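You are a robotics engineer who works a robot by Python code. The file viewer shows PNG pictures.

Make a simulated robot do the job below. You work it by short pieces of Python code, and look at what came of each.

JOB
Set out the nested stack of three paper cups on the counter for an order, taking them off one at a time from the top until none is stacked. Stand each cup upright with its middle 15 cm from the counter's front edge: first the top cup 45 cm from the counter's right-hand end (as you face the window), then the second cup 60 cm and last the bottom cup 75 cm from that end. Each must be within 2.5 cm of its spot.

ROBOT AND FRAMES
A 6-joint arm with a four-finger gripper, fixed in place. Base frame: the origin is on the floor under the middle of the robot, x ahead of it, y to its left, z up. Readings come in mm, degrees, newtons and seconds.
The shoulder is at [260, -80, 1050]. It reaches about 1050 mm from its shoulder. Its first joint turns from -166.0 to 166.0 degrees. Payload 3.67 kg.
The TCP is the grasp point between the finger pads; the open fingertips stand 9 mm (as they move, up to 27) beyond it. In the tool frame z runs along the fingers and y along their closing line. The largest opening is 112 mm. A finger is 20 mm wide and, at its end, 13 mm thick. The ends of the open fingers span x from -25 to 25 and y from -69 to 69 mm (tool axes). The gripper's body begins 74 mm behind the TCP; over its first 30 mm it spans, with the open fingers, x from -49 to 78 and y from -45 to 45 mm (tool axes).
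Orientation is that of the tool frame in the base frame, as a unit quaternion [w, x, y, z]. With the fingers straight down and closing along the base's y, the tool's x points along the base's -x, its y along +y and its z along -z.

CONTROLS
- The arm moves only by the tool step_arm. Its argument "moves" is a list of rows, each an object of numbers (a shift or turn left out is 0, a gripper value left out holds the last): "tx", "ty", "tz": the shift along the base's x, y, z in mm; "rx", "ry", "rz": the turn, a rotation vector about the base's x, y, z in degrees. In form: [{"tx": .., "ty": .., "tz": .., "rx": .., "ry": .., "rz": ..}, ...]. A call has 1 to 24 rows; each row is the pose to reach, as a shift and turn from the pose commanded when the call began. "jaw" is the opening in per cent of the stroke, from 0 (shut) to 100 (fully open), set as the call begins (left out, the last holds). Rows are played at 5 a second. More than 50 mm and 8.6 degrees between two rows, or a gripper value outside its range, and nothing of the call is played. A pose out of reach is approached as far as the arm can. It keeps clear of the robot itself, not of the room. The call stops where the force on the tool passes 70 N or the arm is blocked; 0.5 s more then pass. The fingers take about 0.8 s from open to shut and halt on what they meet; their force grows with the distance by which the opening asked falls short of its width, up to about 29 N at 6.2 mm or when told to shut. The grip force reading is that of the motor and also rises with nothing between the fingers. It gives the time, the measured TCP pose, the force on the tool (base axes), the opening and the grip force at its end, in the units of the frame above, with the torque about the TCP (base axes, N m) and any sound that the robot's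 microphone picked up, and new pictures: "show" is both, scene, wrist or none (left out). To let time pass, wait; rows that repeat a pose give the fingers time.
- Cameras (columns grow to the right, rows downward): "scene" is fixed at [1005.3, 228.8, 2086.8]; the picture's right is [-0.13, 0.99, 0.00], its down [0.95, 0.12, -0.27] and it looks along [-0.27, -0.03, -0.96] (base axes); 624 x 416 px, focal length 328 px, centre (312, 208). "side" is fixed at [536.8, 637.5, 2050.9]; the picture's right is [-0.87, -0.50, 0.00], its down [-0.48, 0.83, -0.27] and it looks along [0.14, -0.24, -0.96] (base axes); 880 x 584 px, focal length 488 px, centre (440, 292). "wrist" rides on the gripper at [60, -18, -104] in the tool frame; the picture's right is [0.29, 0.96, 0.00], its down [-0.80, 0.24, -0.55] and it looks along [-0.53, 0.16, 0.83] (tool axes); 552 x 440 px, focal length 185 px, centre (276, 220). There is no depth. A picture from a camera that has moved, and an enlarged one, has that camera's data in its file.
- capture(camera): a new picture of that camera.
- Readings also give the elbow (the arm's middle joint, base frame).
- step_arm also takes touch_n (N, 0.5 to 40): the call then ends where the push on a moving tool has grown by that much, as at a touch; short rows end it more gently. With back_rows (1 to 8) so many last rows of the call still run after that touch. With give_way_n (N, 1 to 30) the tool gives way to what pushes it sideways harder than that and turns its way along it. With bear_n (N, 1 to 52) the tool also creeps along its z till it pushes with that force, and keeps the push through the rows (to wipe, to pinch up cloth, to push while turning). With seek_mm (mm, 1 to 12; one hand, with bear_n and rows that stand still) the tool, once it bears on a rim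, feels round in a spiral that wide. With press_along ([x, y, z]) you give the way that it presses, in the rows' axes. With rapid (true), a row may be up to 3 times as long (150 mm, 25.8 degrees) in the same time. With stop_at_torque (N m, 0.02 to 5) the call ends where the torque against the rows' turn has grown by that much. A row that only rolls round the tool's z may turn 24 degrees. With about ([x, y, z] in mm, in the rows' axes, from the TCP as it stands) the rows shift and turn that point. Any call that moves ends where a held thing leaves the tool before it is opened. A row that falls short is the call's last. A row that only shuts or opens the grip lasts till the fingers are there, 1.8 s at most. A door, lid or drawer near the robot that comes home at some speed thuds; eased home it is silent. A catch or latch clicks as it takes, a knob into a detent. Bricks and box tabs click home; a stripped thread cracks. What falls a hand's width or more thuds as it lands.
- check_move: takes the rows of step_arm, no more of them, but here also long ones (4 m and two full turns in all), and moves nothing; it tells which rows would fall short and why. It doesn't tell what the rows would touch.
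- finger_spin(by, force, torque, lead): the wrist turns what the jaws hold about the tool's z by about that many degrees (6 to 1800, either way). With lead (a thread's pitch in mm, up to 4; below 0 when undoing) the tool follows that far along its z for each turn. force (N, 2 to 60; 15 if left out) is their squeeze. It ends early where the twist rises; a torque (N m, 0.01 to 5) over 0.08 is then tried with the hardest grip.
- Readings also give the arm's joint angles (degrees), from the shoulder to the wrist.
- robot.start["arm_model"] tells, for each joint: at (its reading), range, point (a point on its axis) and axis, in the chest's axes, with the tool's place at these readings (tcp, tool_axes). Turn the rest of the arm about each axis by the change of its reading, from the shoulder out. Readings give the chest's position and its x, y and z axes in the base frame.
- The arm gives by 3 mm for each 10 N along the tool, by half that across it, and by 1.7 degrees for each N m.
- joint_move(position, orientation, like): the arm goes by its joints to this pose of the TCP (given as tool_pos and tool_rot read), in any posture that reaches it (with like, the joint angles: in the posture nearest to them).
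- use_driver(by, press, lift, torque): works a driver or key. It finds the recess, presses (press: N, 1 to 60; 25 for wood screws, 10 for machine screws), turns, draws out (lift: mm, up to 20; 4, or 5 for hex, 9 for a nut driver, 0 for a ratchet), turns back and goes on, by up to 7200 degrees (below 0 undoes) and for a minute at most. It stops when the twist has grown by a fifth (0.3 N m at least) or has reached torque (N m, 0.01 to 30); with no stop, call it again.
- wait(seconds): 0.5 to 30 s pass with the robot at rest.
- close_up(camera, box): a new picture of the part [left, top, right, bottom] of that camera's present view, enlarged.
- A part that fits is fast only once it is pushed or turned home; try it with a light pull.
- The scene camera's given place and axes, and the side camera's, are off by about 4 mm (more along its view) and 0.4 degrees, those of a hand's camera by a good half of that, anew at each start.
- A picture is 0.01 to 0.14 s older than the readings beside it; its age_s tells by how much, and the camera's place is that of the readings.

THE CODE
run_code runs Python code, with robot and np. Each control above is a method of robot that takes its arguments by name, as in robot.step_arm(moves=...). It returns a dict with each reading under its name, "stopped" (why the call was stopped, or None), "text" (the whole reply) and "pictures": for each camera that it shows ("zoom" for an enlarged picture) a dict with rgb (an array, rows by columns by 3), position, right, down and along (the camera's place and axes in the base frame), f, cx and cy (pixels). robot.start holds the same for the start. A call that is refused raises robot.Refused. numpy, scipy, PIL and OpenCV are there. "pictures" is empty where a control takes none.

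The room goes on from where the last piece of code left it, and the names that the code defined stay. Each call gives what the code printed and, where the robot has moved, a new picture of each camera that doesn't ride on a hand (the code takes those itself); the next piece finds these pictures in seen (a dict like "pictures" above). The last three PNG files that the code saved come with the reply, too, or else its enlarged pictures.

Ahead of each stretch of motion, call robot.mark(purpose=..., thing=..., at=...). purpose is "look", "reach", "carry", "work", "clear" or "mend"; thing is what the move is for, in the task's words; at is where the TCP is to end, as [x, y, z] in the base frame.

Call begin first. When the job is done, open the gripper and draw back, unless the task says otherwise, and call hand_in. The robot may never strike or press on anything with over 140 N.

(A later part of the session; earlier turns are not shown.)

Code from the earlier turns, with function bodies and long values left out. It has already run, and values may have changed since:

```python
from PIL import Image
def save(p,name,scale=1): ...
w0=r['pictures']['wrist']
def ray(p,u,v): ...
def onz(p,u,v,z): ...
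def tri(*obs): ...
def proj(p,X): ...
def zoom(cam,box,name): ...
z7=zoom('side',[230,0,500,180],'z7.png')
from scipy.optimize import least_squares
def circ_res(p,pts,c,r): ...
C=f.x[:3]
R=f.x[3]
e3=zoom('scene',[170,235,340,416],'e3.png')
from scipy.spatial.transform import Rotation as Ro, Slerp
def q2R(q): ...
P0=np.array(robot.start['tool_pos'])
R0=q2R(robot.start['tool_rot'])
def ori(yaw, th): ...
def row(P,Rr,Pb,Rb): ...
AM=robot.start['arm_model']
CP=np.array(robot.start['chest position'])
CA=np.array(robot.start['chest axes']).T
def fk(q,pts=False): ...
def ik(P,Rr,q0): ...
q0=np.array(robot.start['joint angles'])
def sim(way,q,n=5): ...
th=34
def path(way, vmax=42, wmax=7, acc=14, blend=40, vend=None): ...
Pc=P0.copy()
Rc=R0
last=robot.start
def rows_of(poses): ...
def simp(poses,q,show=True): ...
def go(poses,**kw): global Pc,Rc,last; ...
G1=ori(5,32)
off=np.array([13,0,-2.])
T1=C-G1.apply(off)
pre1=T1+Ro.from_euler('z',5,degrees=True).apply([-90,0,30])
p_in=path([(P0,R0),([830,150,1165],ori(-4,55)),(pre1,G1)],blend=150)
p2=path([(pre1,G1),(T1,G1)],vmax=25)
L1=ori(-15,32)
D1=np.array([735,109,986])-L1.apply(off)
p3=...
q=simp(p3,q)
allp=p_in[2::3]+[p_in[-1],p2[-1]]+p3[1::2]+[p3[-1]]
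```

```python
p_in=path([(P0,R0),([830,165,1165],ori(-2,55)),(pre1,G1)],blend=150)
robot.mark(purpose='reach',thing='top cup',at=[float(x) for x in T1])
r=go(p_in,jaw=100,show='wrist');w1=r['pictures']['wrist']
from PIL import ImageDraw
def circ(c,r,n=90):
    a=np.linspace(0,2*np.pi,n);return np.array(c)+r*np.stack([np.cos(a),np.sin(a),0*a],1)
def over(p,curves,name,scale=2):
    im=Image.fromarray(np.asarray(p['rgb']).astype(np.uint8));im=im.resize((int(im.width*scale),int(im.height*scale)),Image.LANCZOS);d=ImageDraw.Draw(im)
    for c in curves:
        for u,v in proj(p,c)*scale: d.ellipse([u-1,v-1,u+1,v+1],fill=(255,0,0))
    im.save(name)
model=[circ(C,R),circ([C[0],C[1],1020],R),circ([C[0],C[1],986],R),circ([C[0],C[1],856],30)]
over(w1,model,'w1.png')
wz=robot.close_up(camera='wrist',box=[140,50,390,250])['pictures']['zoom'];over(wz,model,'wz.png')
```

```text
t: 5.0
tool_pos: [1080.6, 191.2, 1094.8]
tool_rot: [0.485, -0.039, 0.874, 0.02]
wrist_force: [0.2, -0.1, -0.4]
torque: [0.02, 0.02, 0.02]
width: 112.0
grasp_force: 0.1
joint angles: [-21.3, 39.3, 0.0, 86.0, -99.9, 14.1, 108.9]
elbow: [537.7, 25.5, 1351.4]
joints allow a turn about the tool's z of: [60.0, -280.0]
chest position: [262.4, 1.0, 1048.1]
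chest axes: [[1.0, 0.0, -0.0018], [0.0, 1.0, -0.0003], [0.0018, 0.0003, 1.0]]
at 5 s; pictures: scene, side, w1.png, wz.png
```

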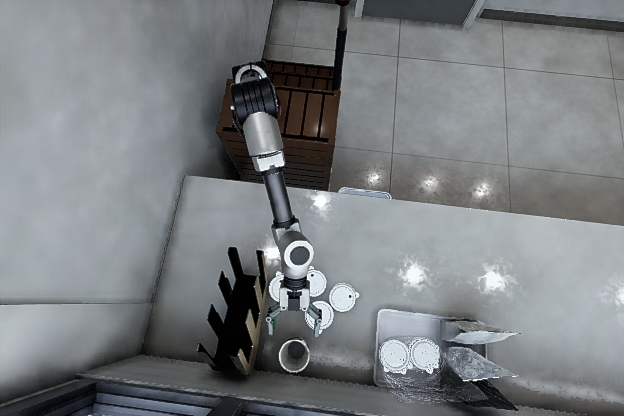

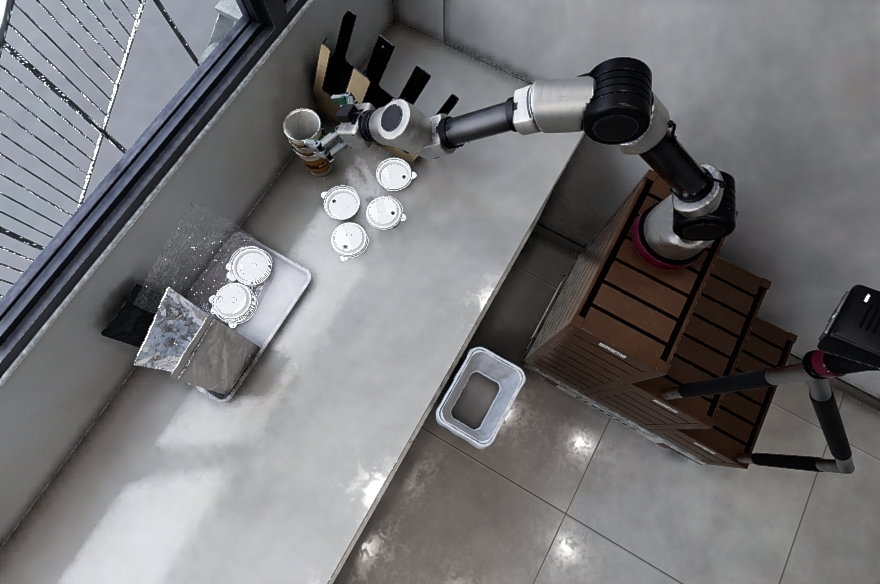

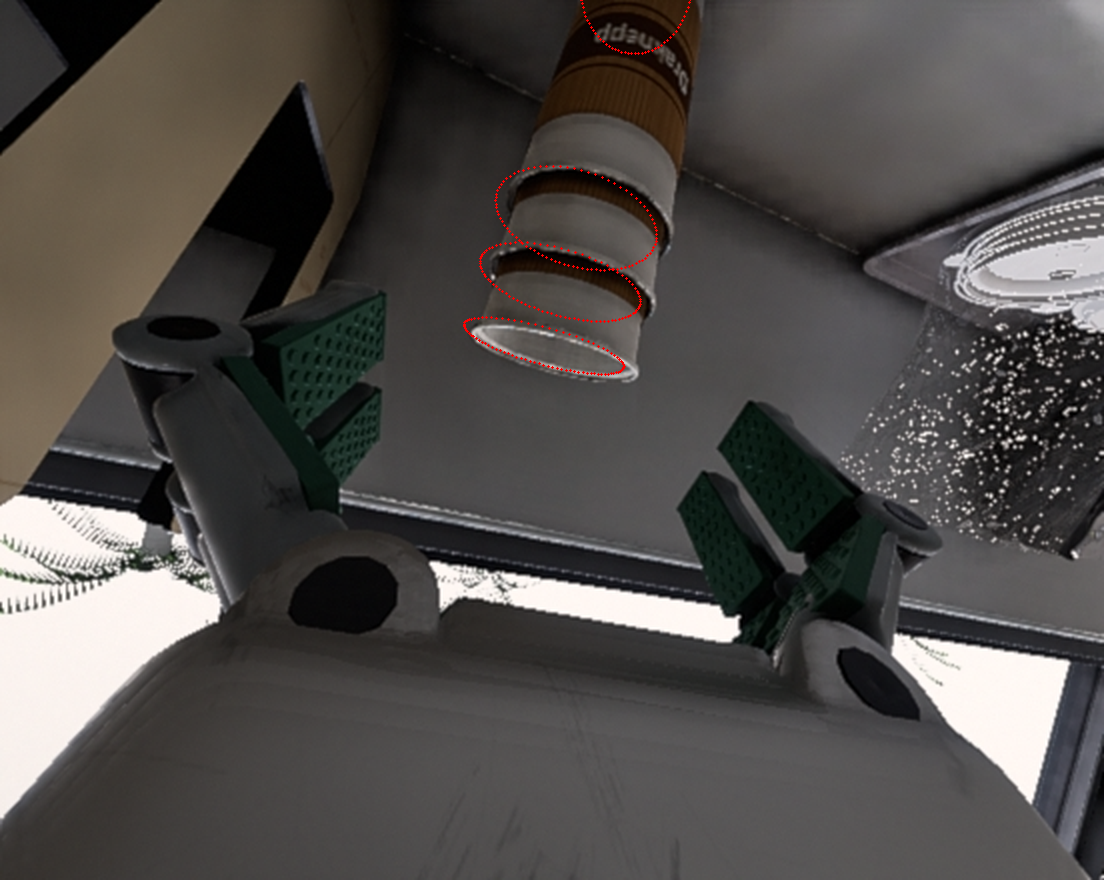

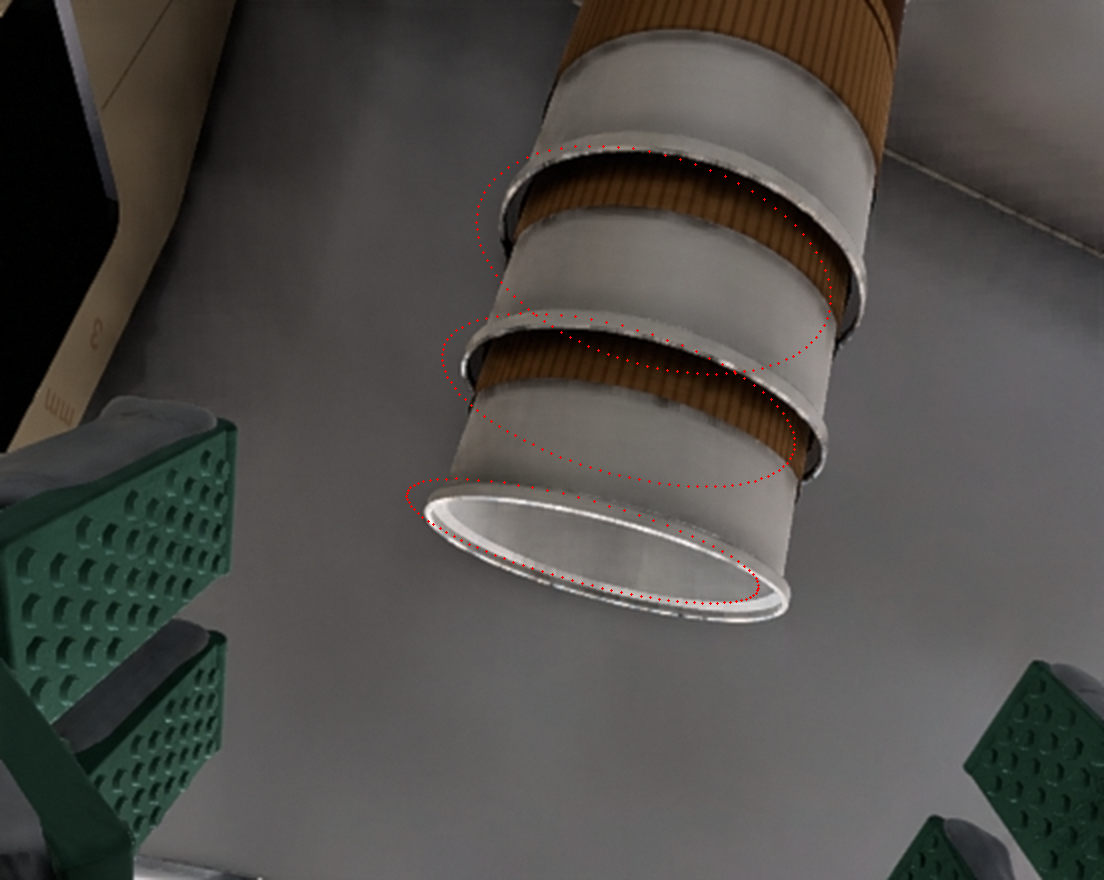

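```python
Pm=np.array(last['tool_pos']);Rm=q2R(last['tool_rot'])
def tl(pts): return Pm+Rm.apply(np.array(pts,float))
fing=[tl([[x,y,z] for x in (-25,-5,5,25) for y in (-56,56) for z in (9,-10,-37)]),tl([[0,0,z] for z in range(-200,20,10)])]
s1=robot.close_up(camera='scene',box=[240,280,350,380])['pictures']['zoom'];over(s1,fing+model[:1],'s1.png')
s2=robot.close_up(camera='side',box=[270,80,400,180])['pictures']['zoom'];over(s2,fing+model[:1],'s2.png',1.5)
wp=robot.close_up(camera='wrist',box=[120,100,450,340])['pictures']['zoom'];over(wp,fing[:1],'wp.png',3)
```

```text
at 5 s; pictures: s1.png, s2.png, wp.png
```

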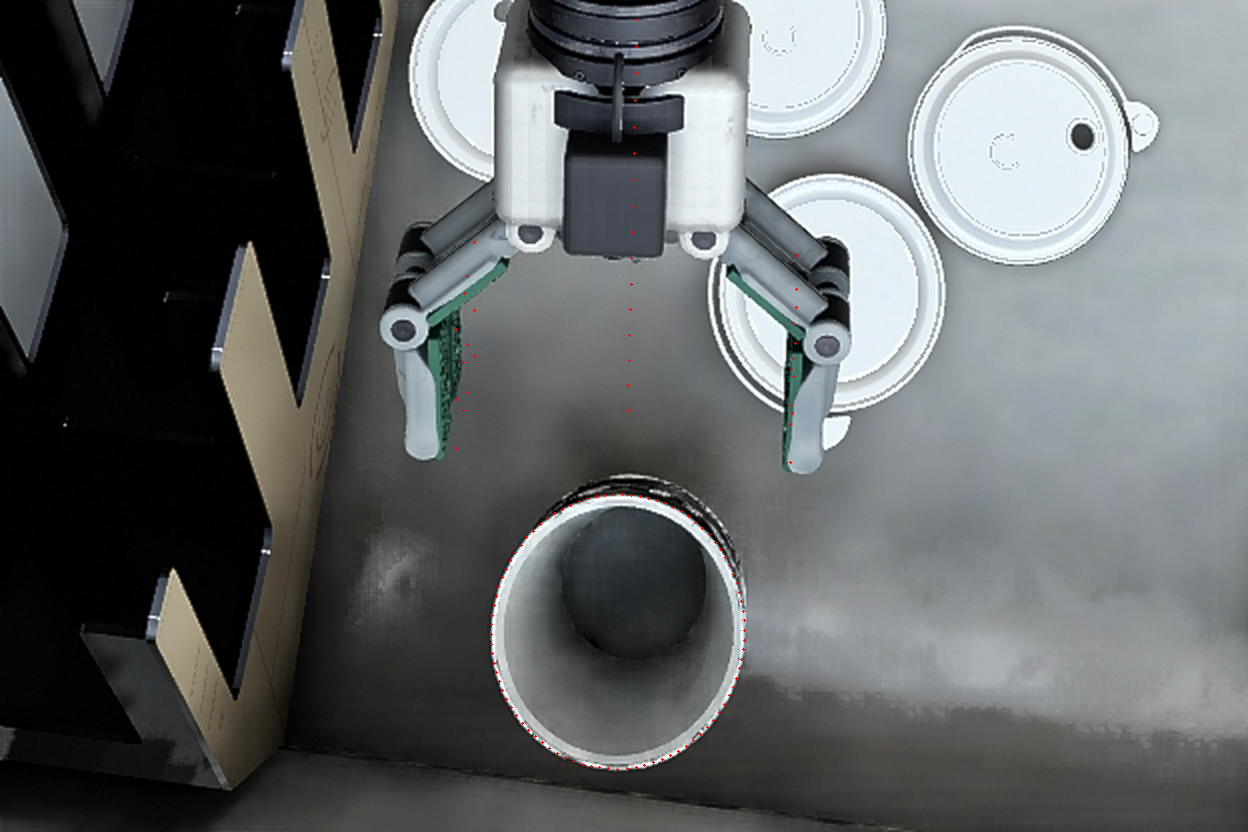

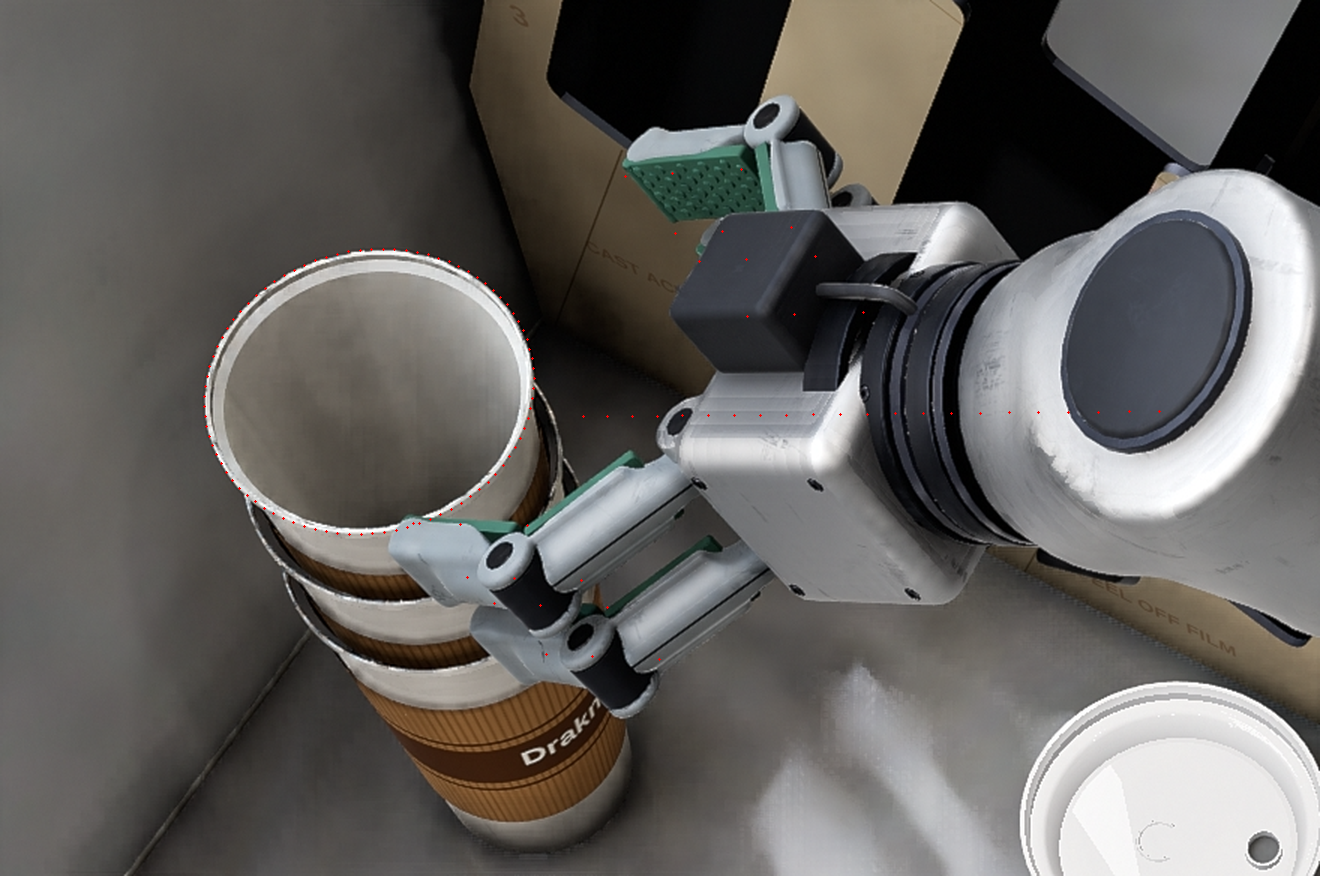

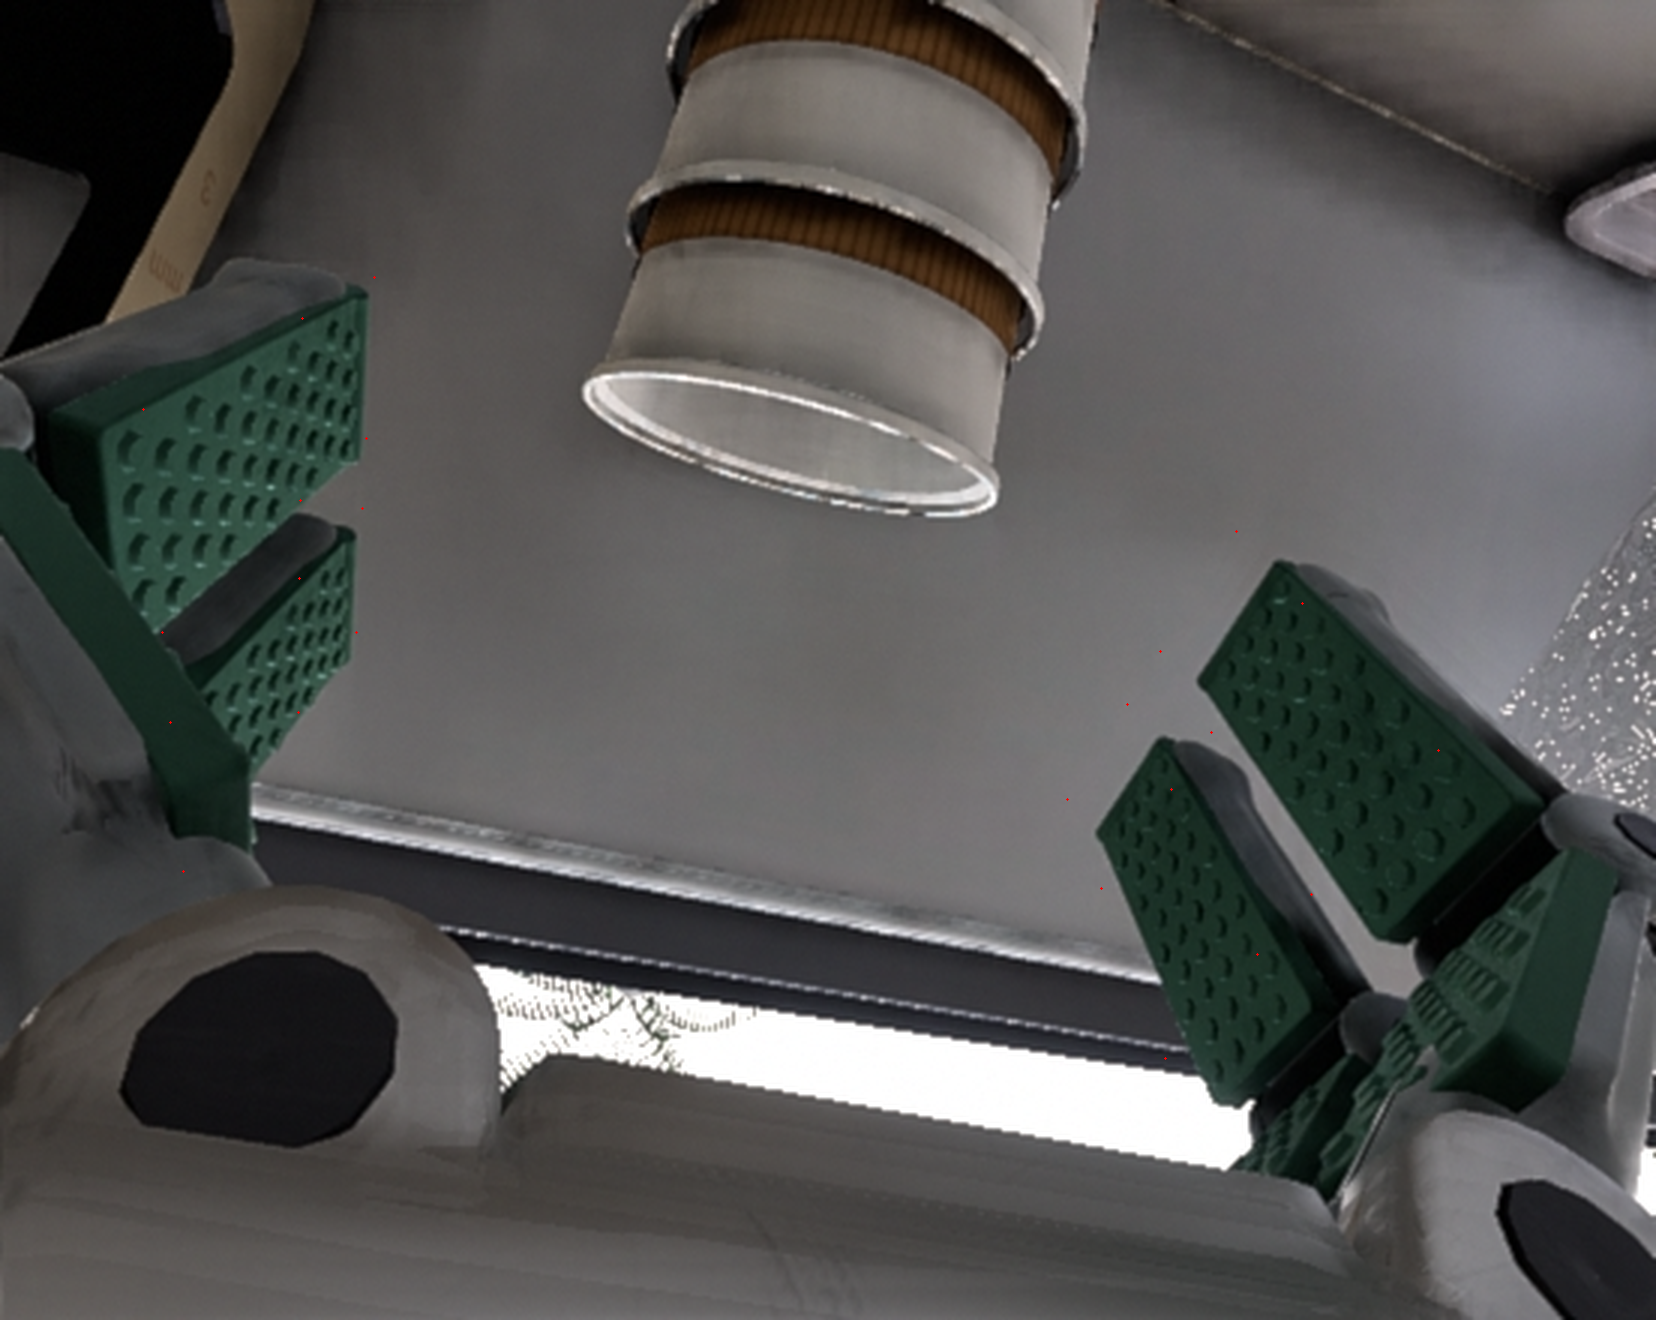

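```python
a,e=tri((s1,443/2,458/2),(s2,624/1.5,165/1.5));b,e_=tri((s1,783/2,470/2),(s2,405/1.5,517/1.5))
print(a,b,e,e_,np.linalg.norm(a-b));print(tl([[-25,-56,9],[-25,56,9]]));print('corr',tl([[-25,0,9]])[0]-(a+b)/2)
a,e=tri((s1,404/2,329/2),(s2,767/1.5,116/1.5));b,e_=tri((s1,827/2,345/2),(s2,502/1.5,554/1.5));print(Rm.inv().apply(a-Pm),Rm.inv().apply(b-Pm))
def pix_res(p,pts,c,r):
    uv=proj(p,circ(c,r,1500));return [np.min(np.linalg.norm(uv-q,axis=1)) for q in pts]
wt=np.array([(424,510),(790,602),(600,508),(500,494),(700,538),(760,570),(480,556),(560,590),(650,613),(740,623)])/2
w2=np.array([(462,372),(500,336),(560,326),(640,336),(720,365),(790,412),(827,455)])/2
w3=np.array([(499,228),(530,178),(600,152),(680,156),(760,184),(830,240),(866,305)])/2
f=least_squares(lambda q:pix_res(wz,wt,[q[0],q[1],q[2]],44.1)+pix_res(wz,w2,[q[0],q[1],q[3]],44.1)+pix_res(wz,w3,[q[0],q[1],q[4]],44.1),[1163,203,1057,1021,987],diff_step=1e-4);print(f.x,f.fun)
```

```text
[1110.1  133.1 1109. ] [1099.8  247.3 1109.8] [0.05122507623536383, 0.051225076235268924] [0.7556533740024344, 0.755653374002287] 114.58678284111164
[[1106.3  137.3 1111.4]
 [1096.5  248.9 1111.1]]
corr [-3.6  2.9  1.8]
[-25.8 -72.9 -36.4] [-27.4  66.5 -38.3]
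[1154.8  202.2 1058.1 1025.2  991. ] [0.5 0.4 2.2 0.6 2.5 0.6 0.9 2.6 2.7 2.3 1.  0.4 1.4 1.5 0.2 3.1 0.2 1.4
 1.  0.8 1.1 0.3 2.3 0.6]
at 5 s; pictures: none, as the robot has not moved
```

```python
C=np.array([1160,201,1055.5]);T1=C-G1.apply(off)
err=Pm-Pc;print('err',err)
T1c=T1-err*0.5
robot.mark(purpose='reach',thing='top cup',at=[float(x) for x in T1])
r=go(path([(Pc,Rc),(T1c,G1)],vmax=25,acc=12),show='wrist');w2p=r['pictures']['wrist']
model=[circ(C+[0,0,1],45),circ([C[0],C[1],1022.5],45),circ([C[0],C[1],988.5],45)]
over(w2p,model,'w2.png')
s1=robot.close_up(camera='scene',box=[250,310,340,385])['pictures']['zoom'];save(s1,'s1.png',1.5)
s2=robot.close_up(camera='side',box=[260,80,390,180])['pictures']['zoom'];save(s2,'s2.png')
```

```text
err [-2.   1.1  0.5]
t: 6.6
tool_pos: [1168.9, 202.4, 1068.1]
tool_rot: [0.486, -0.04, 0.873, 0.021]
wrist_force: [-0.1, -0.1, -0.2]
torque: [-0.01, -0.03, -0.02]
width: 112.0
grasp_force: 0.1
joint angles: [-23.0, 54.9, 0.0, 59.8, -61.6, 17.4, 70.1]
elbow: [601.7, 63.6, 1260.7]
joints allow a turn about the tool's z of: [100.0, -240.0]
chest position: [262.5, 1.1, 1048.0]
chest axes: [[1.0, 0.0, -0.0019], [0.0, 1.0, -0.0004], [0.0019, 0.0004, 1.0]]
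at 7 s; pictures: scene, side, w2.png, s1.png, s2.png
```

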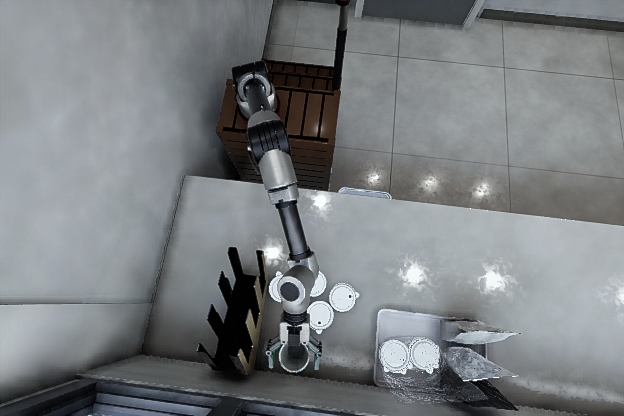

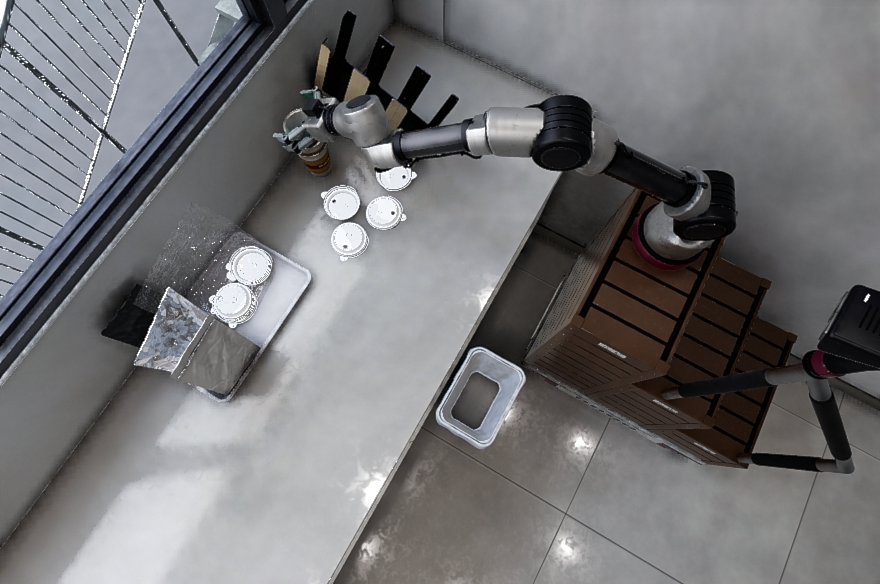

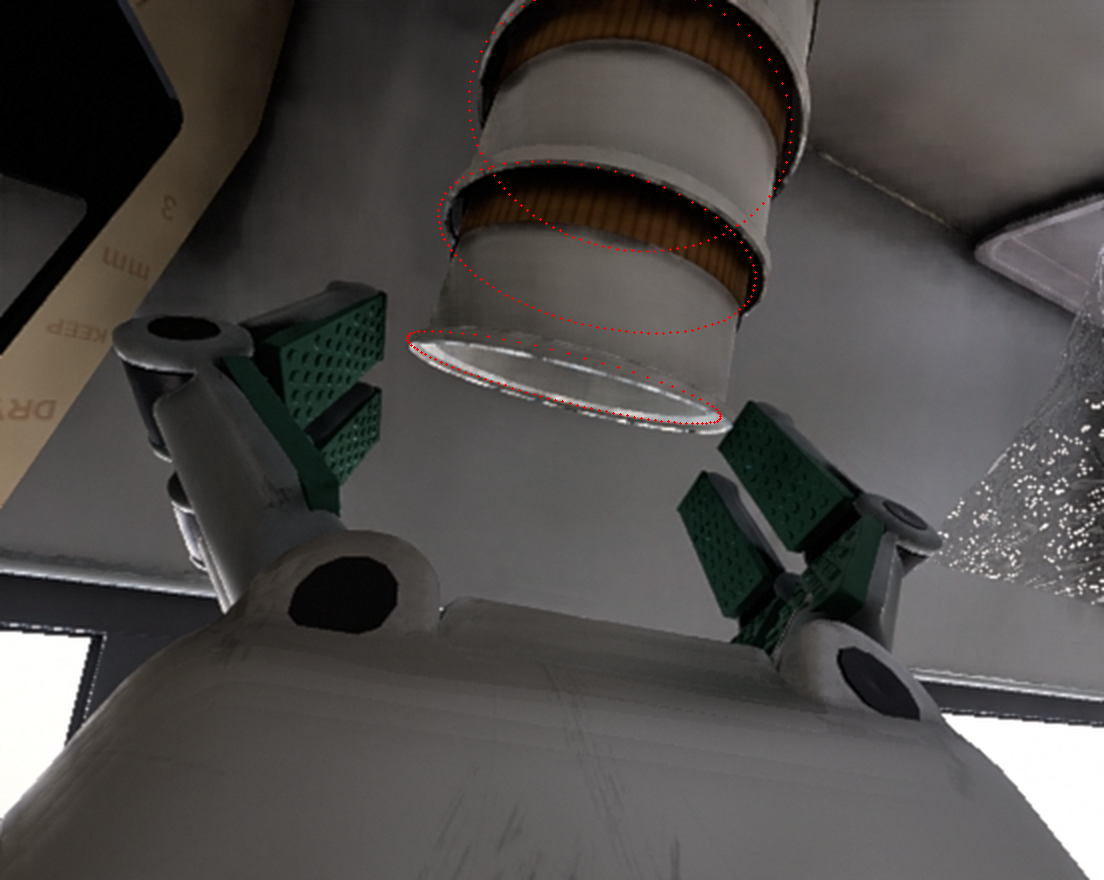

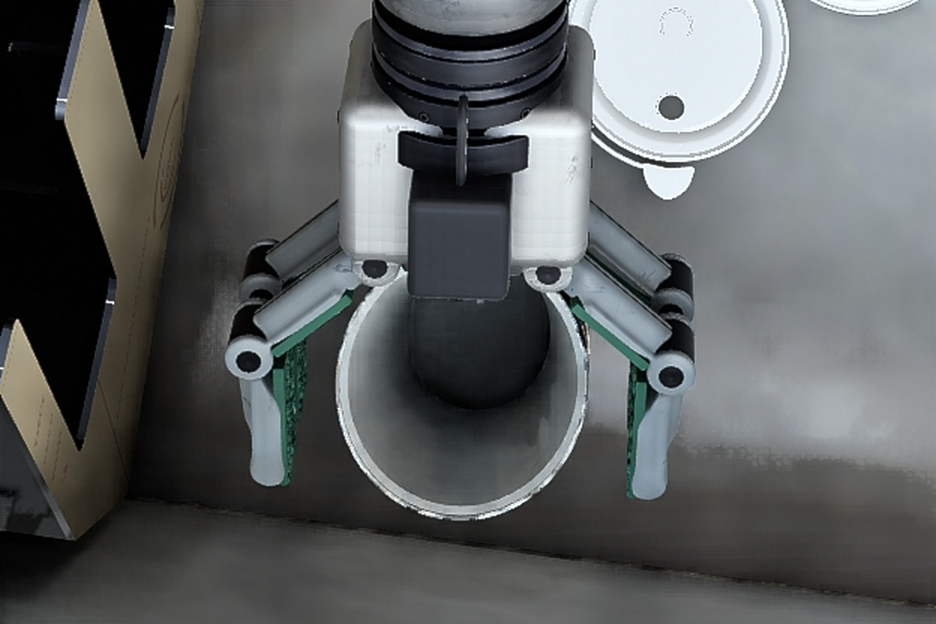

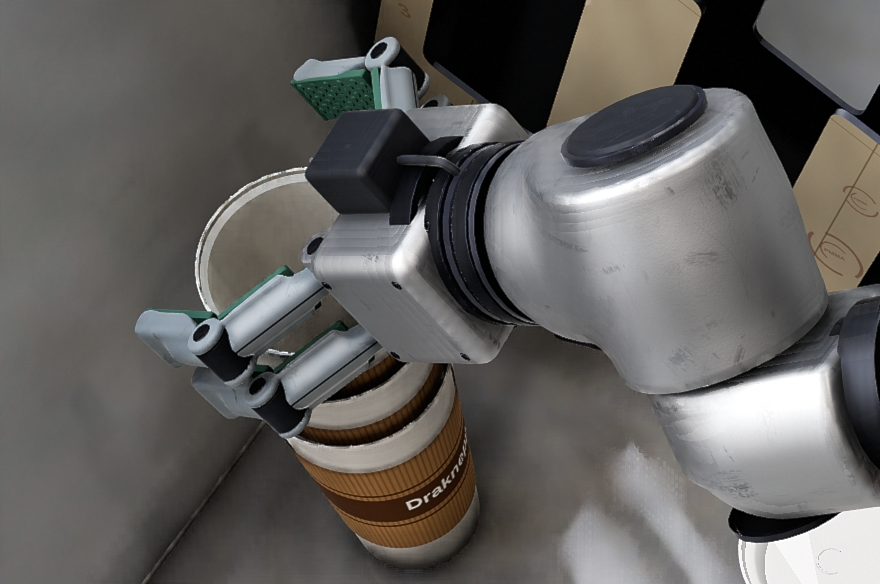

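```python
r=go([(Pc,Rc)],jaw=87/1.12,show='wrist');save(r['pictures']['wrist'],'w.png',2)
s1=robot.close_up(camera='scene',box=[250,310,340,385])['pictures']['zoom'];save(s1,'s1.png',1.5)
```

```text
t: 7.4
tool_pos: [1169.3, 202.9, 1068.2]
tool_rot: [0.484, -0.038, 0.874, 0.02]
wrist_force: [-0.5, 0.1, -0.7]
mean force: [0.05, 0.02, -0.06]
torque: [0.02, -0.03, 0.0]
width: 86.7
grasp_force: 0.0
joint angles: [-23.1, 55.0, 0.0, 59.4, -61.0, 17.6, 69.4]
elbow: [599.3, 64.5, 1259.3]
joints allow a turn about the tool's z of: [100.0, -240.0]
chest position: [262.5, 1.2, 1048.0]
chest axes: [[1.0, 0.0, -0.0019], [0.0, 1.0, -0.0004], [0.0019, 0.0004, 1.0]]
at 7 s; pictures: scene, side, w.png, s1.png
```

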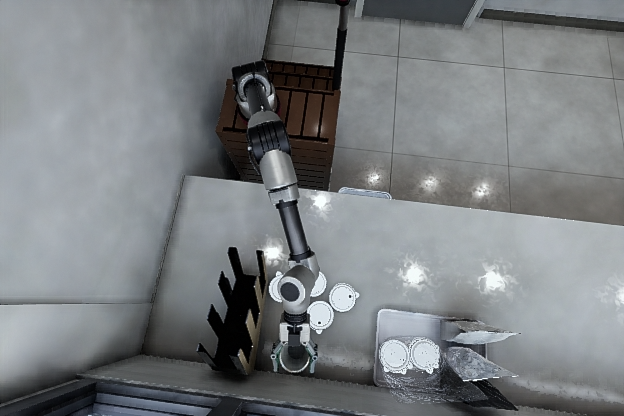

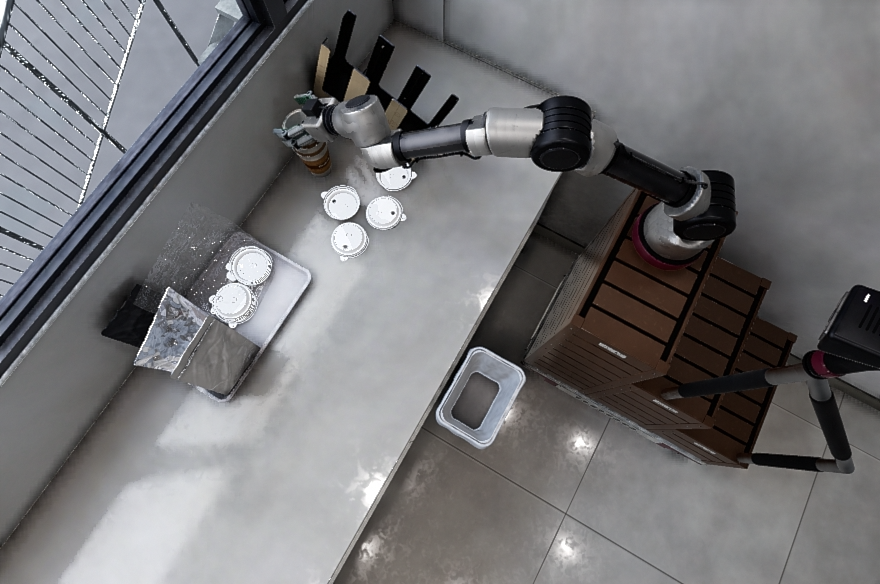

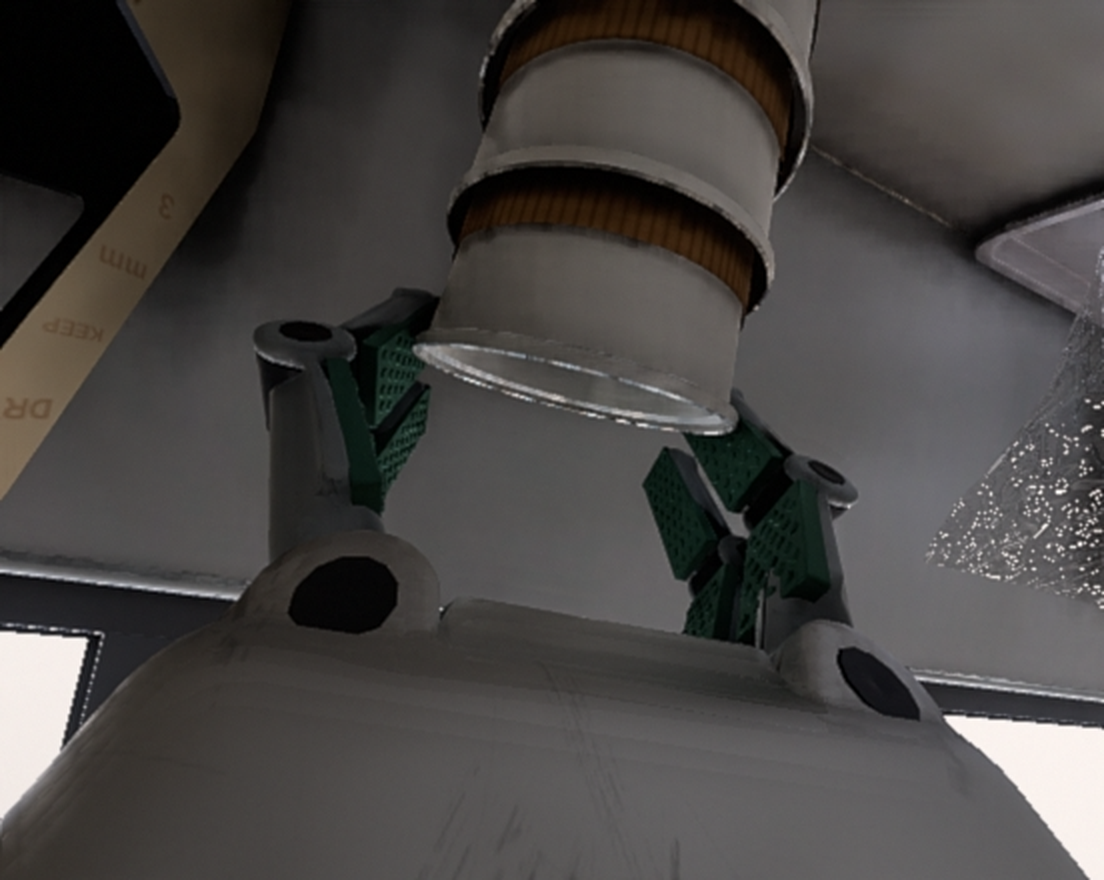

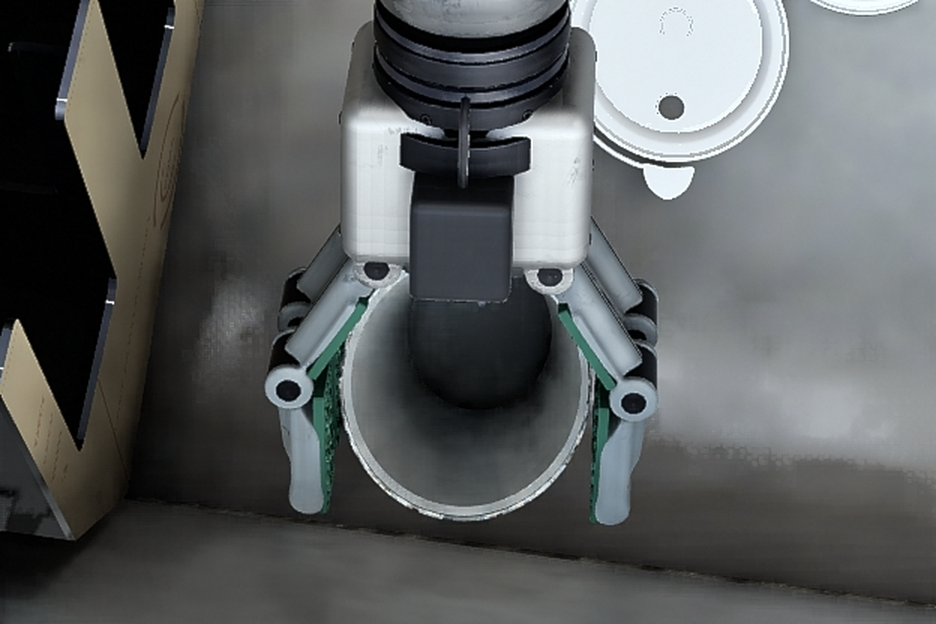

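```python
r=go([(Pc,Rc)],jaw=83.8/1.12,show='wrist');save(r['pictures']['wrist'],'w.png',2)
s1=robot.close_up(camera='scene',box=[250,310,340,385])['pictures']['zoom'];save(s1,'s1.png',1.5)
```

```text
t: 9.0
tool_pos: [1170.6, 201.9, 1068.1]
tool_rot: [0.485, -0.04, 0.874, 0.021]
wrist_force: [0.4, 0.3, 1.8]
mean force: [0.29, -0.16, 1.06]
torque: [0.04, 0.01, -0.01]
width: 84.0
grasp_force: 26.0
joint angles: [-23.1, 55.1, 0.0, 59.3, -60.8, 17.7, 69.3]
elbow: [599.3, 64.5, 1259.3]
joints allow a turn about the tool's z of: [100.0, -240.0]
chest position: [262.5, 1.2, 1048.1]
chest axes: [[1.0, 0.0, -0.0019], [0.0, 1.0, -0.0005], [0.0019, 0.0005, 1.0]]
at 9 s; pictures: scene, side, w.png, s1.png
```

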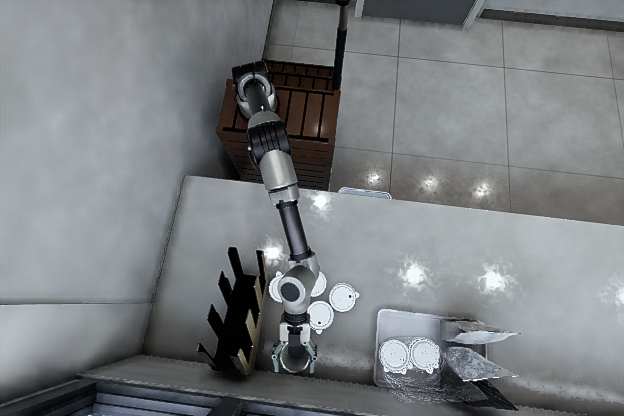

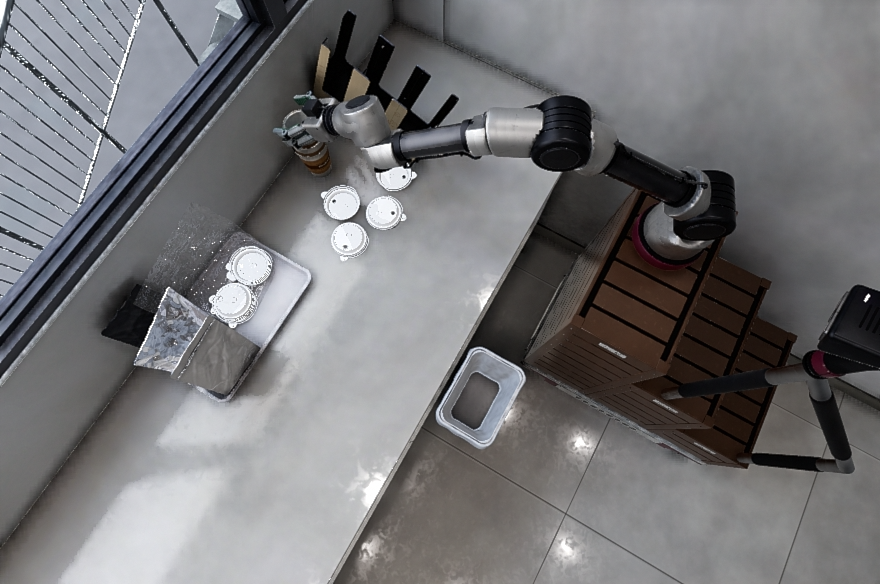

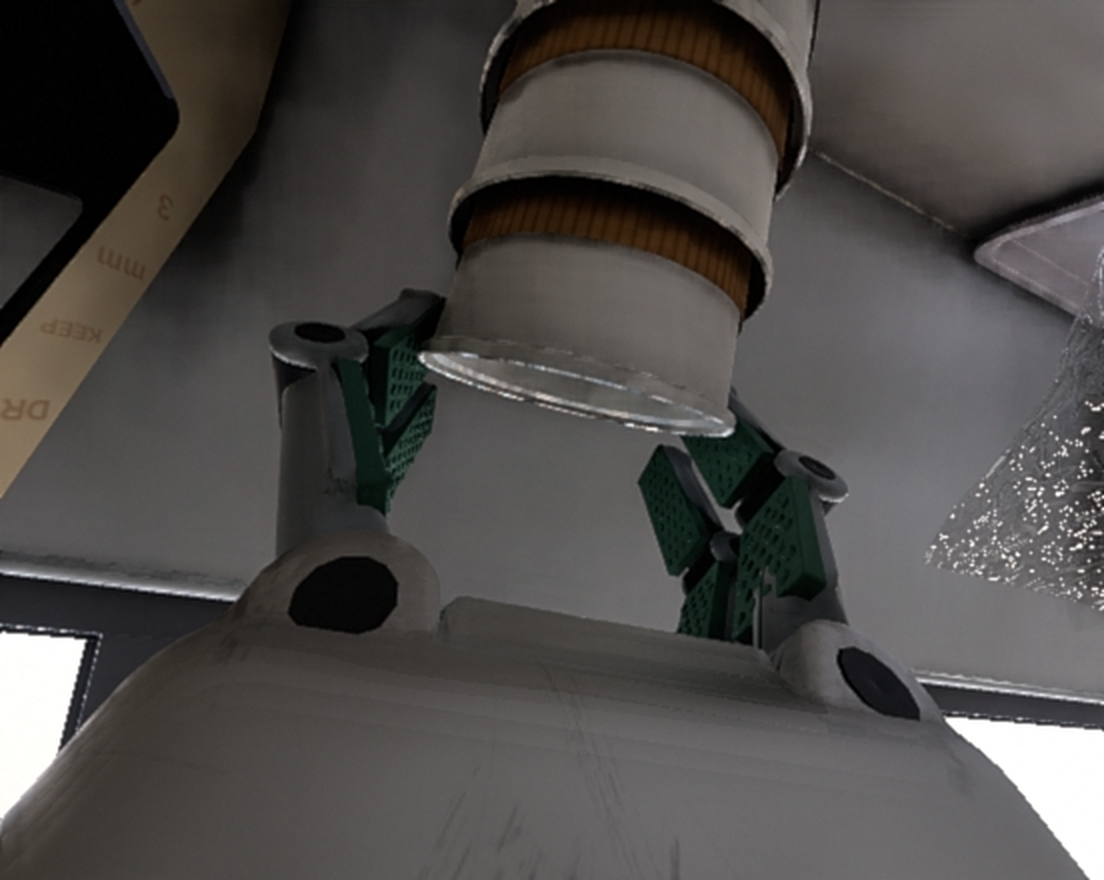

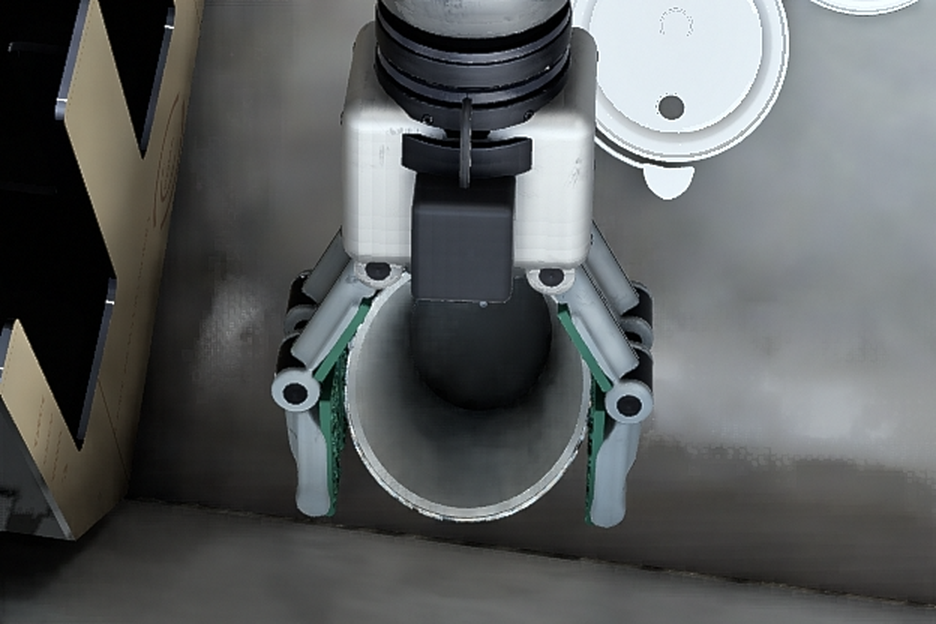

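```python
Gz1=last['tool_pos'][2]
off1=q2R(last['tool_rot']).inv().apply(C+[1,1,0]-np.array(last['tool_pos']));print(off1)
spots=[np.array([733,y,987.5]) for y in (111,261,411)]
L1=ori(-15,32);D1=spots[0]-L1.apply(off1);print(D1)
robot.mark(purpose='carry',thing='top cup',at=[float(x) for x in D1])
Pg=Pc.copy()
r=go(path([(Pc,Rc),(Pc+[0,0,40],Rc)],vmax=14,acc=6),show='wrist');save(r['pictures']['wrist'],'w.png',2)
s2=robot.close_up(camera='side',box=[250,70,400,185])['pictures']['zoom'];save(s2,'s2.png')
```

```text
[15.7  1.  -1.4]
[ 742.   107.6 1000.1]
t: 10.9
tool_pos: [1168.9, 202.5, 1073.2]
tool_rot: [0.484, -0.037, 0.874, 0.021]
wrist_force: [0.3, 0.4, 0.1]
torque: [0.0, -0.15, -0.04]
width: 84.6
grasp_force: 27.9
joint angles: [-23.2, 54.8, 0.0, 58.8, -58.6, 18.0, 67.3]
elbow: [601.6, 64.1, 1261.0]
joints allow a turn about the tool's z of: [100.0, -240.0]
chest position: [262.5, 1.2, 1048.0]
chest axes: [[1.0, 0.0, -0.0019], [0.0, 1.0, -0.0004], [0.0019, 0.0004, 1.0]]
stopped in row 2: the held thing left the tool; the commanded pose is now the measured one
at 11 s; pictures: scene, side, w.png, s2.png
```

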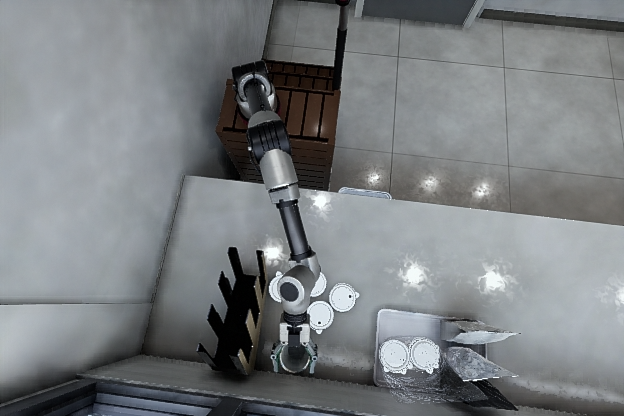

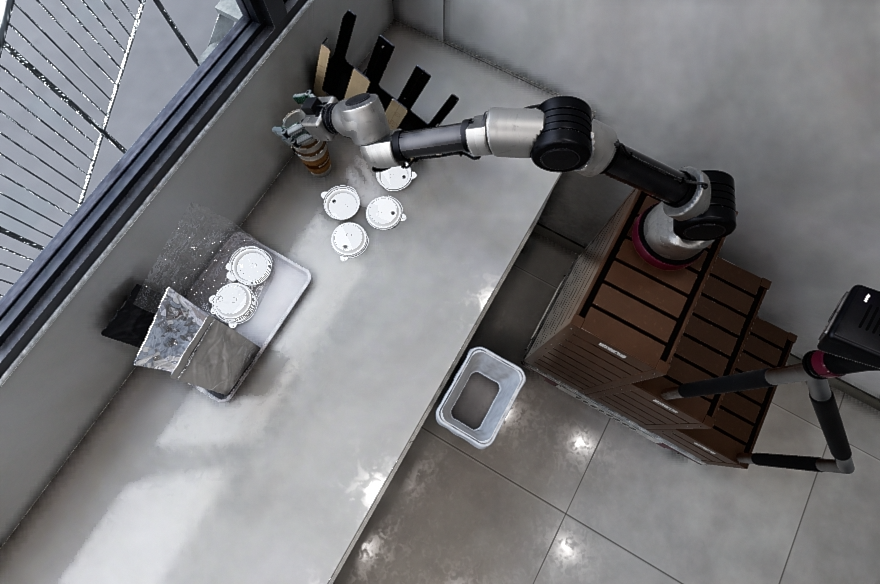

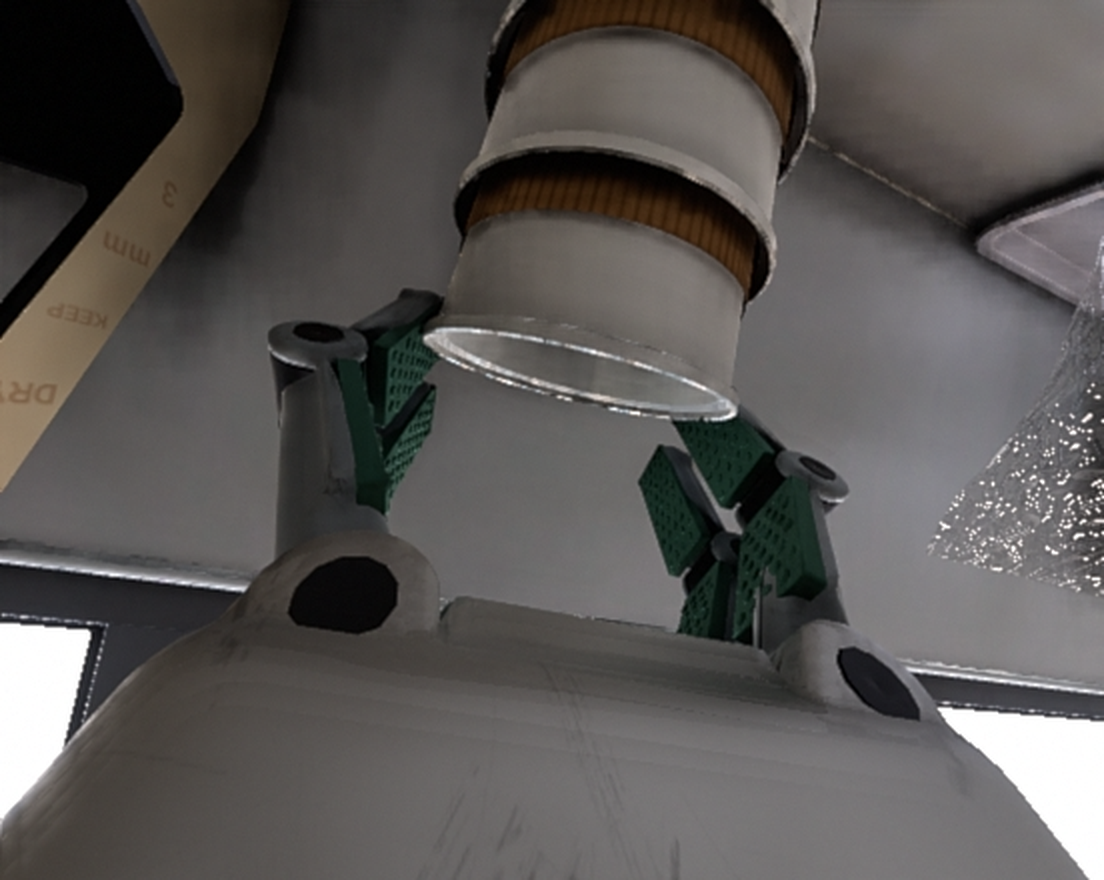

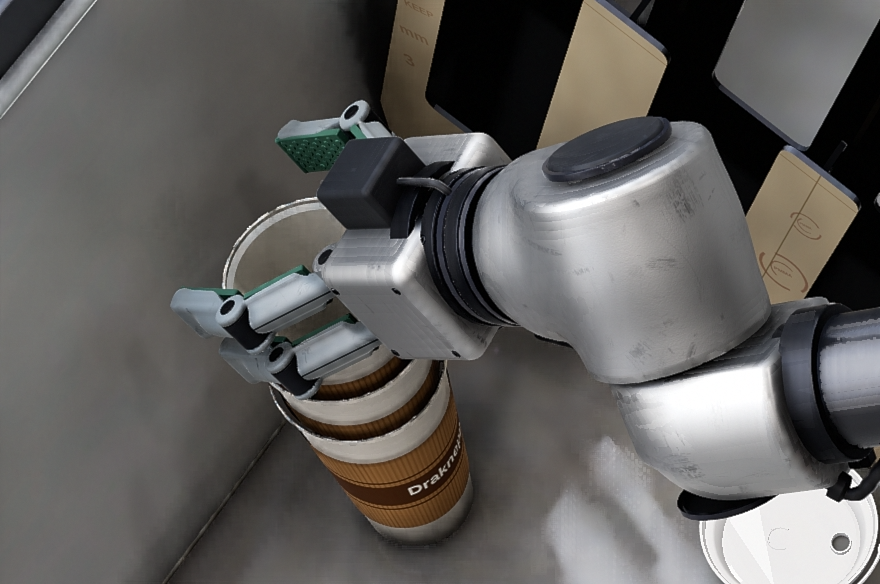

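```python
wa=robot.close_up(camera='wrist',box=[160,90,400,280])['pictures']['zoom'];save(wa,'wa.png',2)
r=robot.wait(seconds=0.5);print(r['text'])
wb=robot.close_up(camera='wrist',box=[160,90,400,280])['pictures']['zoom'];save(wb,'wb.png',2)
s1=robot.close_up(camera='scene',box=[250,310,340,385])['pictures']['zoom'];save(s1,'s1.png',1.5)
```

```text
t: 11.4
tool_pos: [1168.7, 202.9, 1073.1]
tool_rot: [0.484, -0.038, 0.874, 0.021]
wrist_force: [0.2, -0.3, 0.1]
mean force: [-0.3, -0.54, 0.49]
torque: [0.01, -0.01, 0.0]
width: 84.6
grasp_force: 2.6
joint angles: [-23.3, 54.9, 0.0, 58.8, -58.6, 18.1, 67.3]
elbow: [601.6, 64.1, 1261.0]
chest position: [262.5, 1.1, 1048.0]
chest axes: [[1.0, 0.0, -0.0019], [0.0, 1.0, -0.0004], [0.0019, 0.0004, 1.0]]
at 11 s; pictures: scene, side, wa.png, wb.png, s1.png
```

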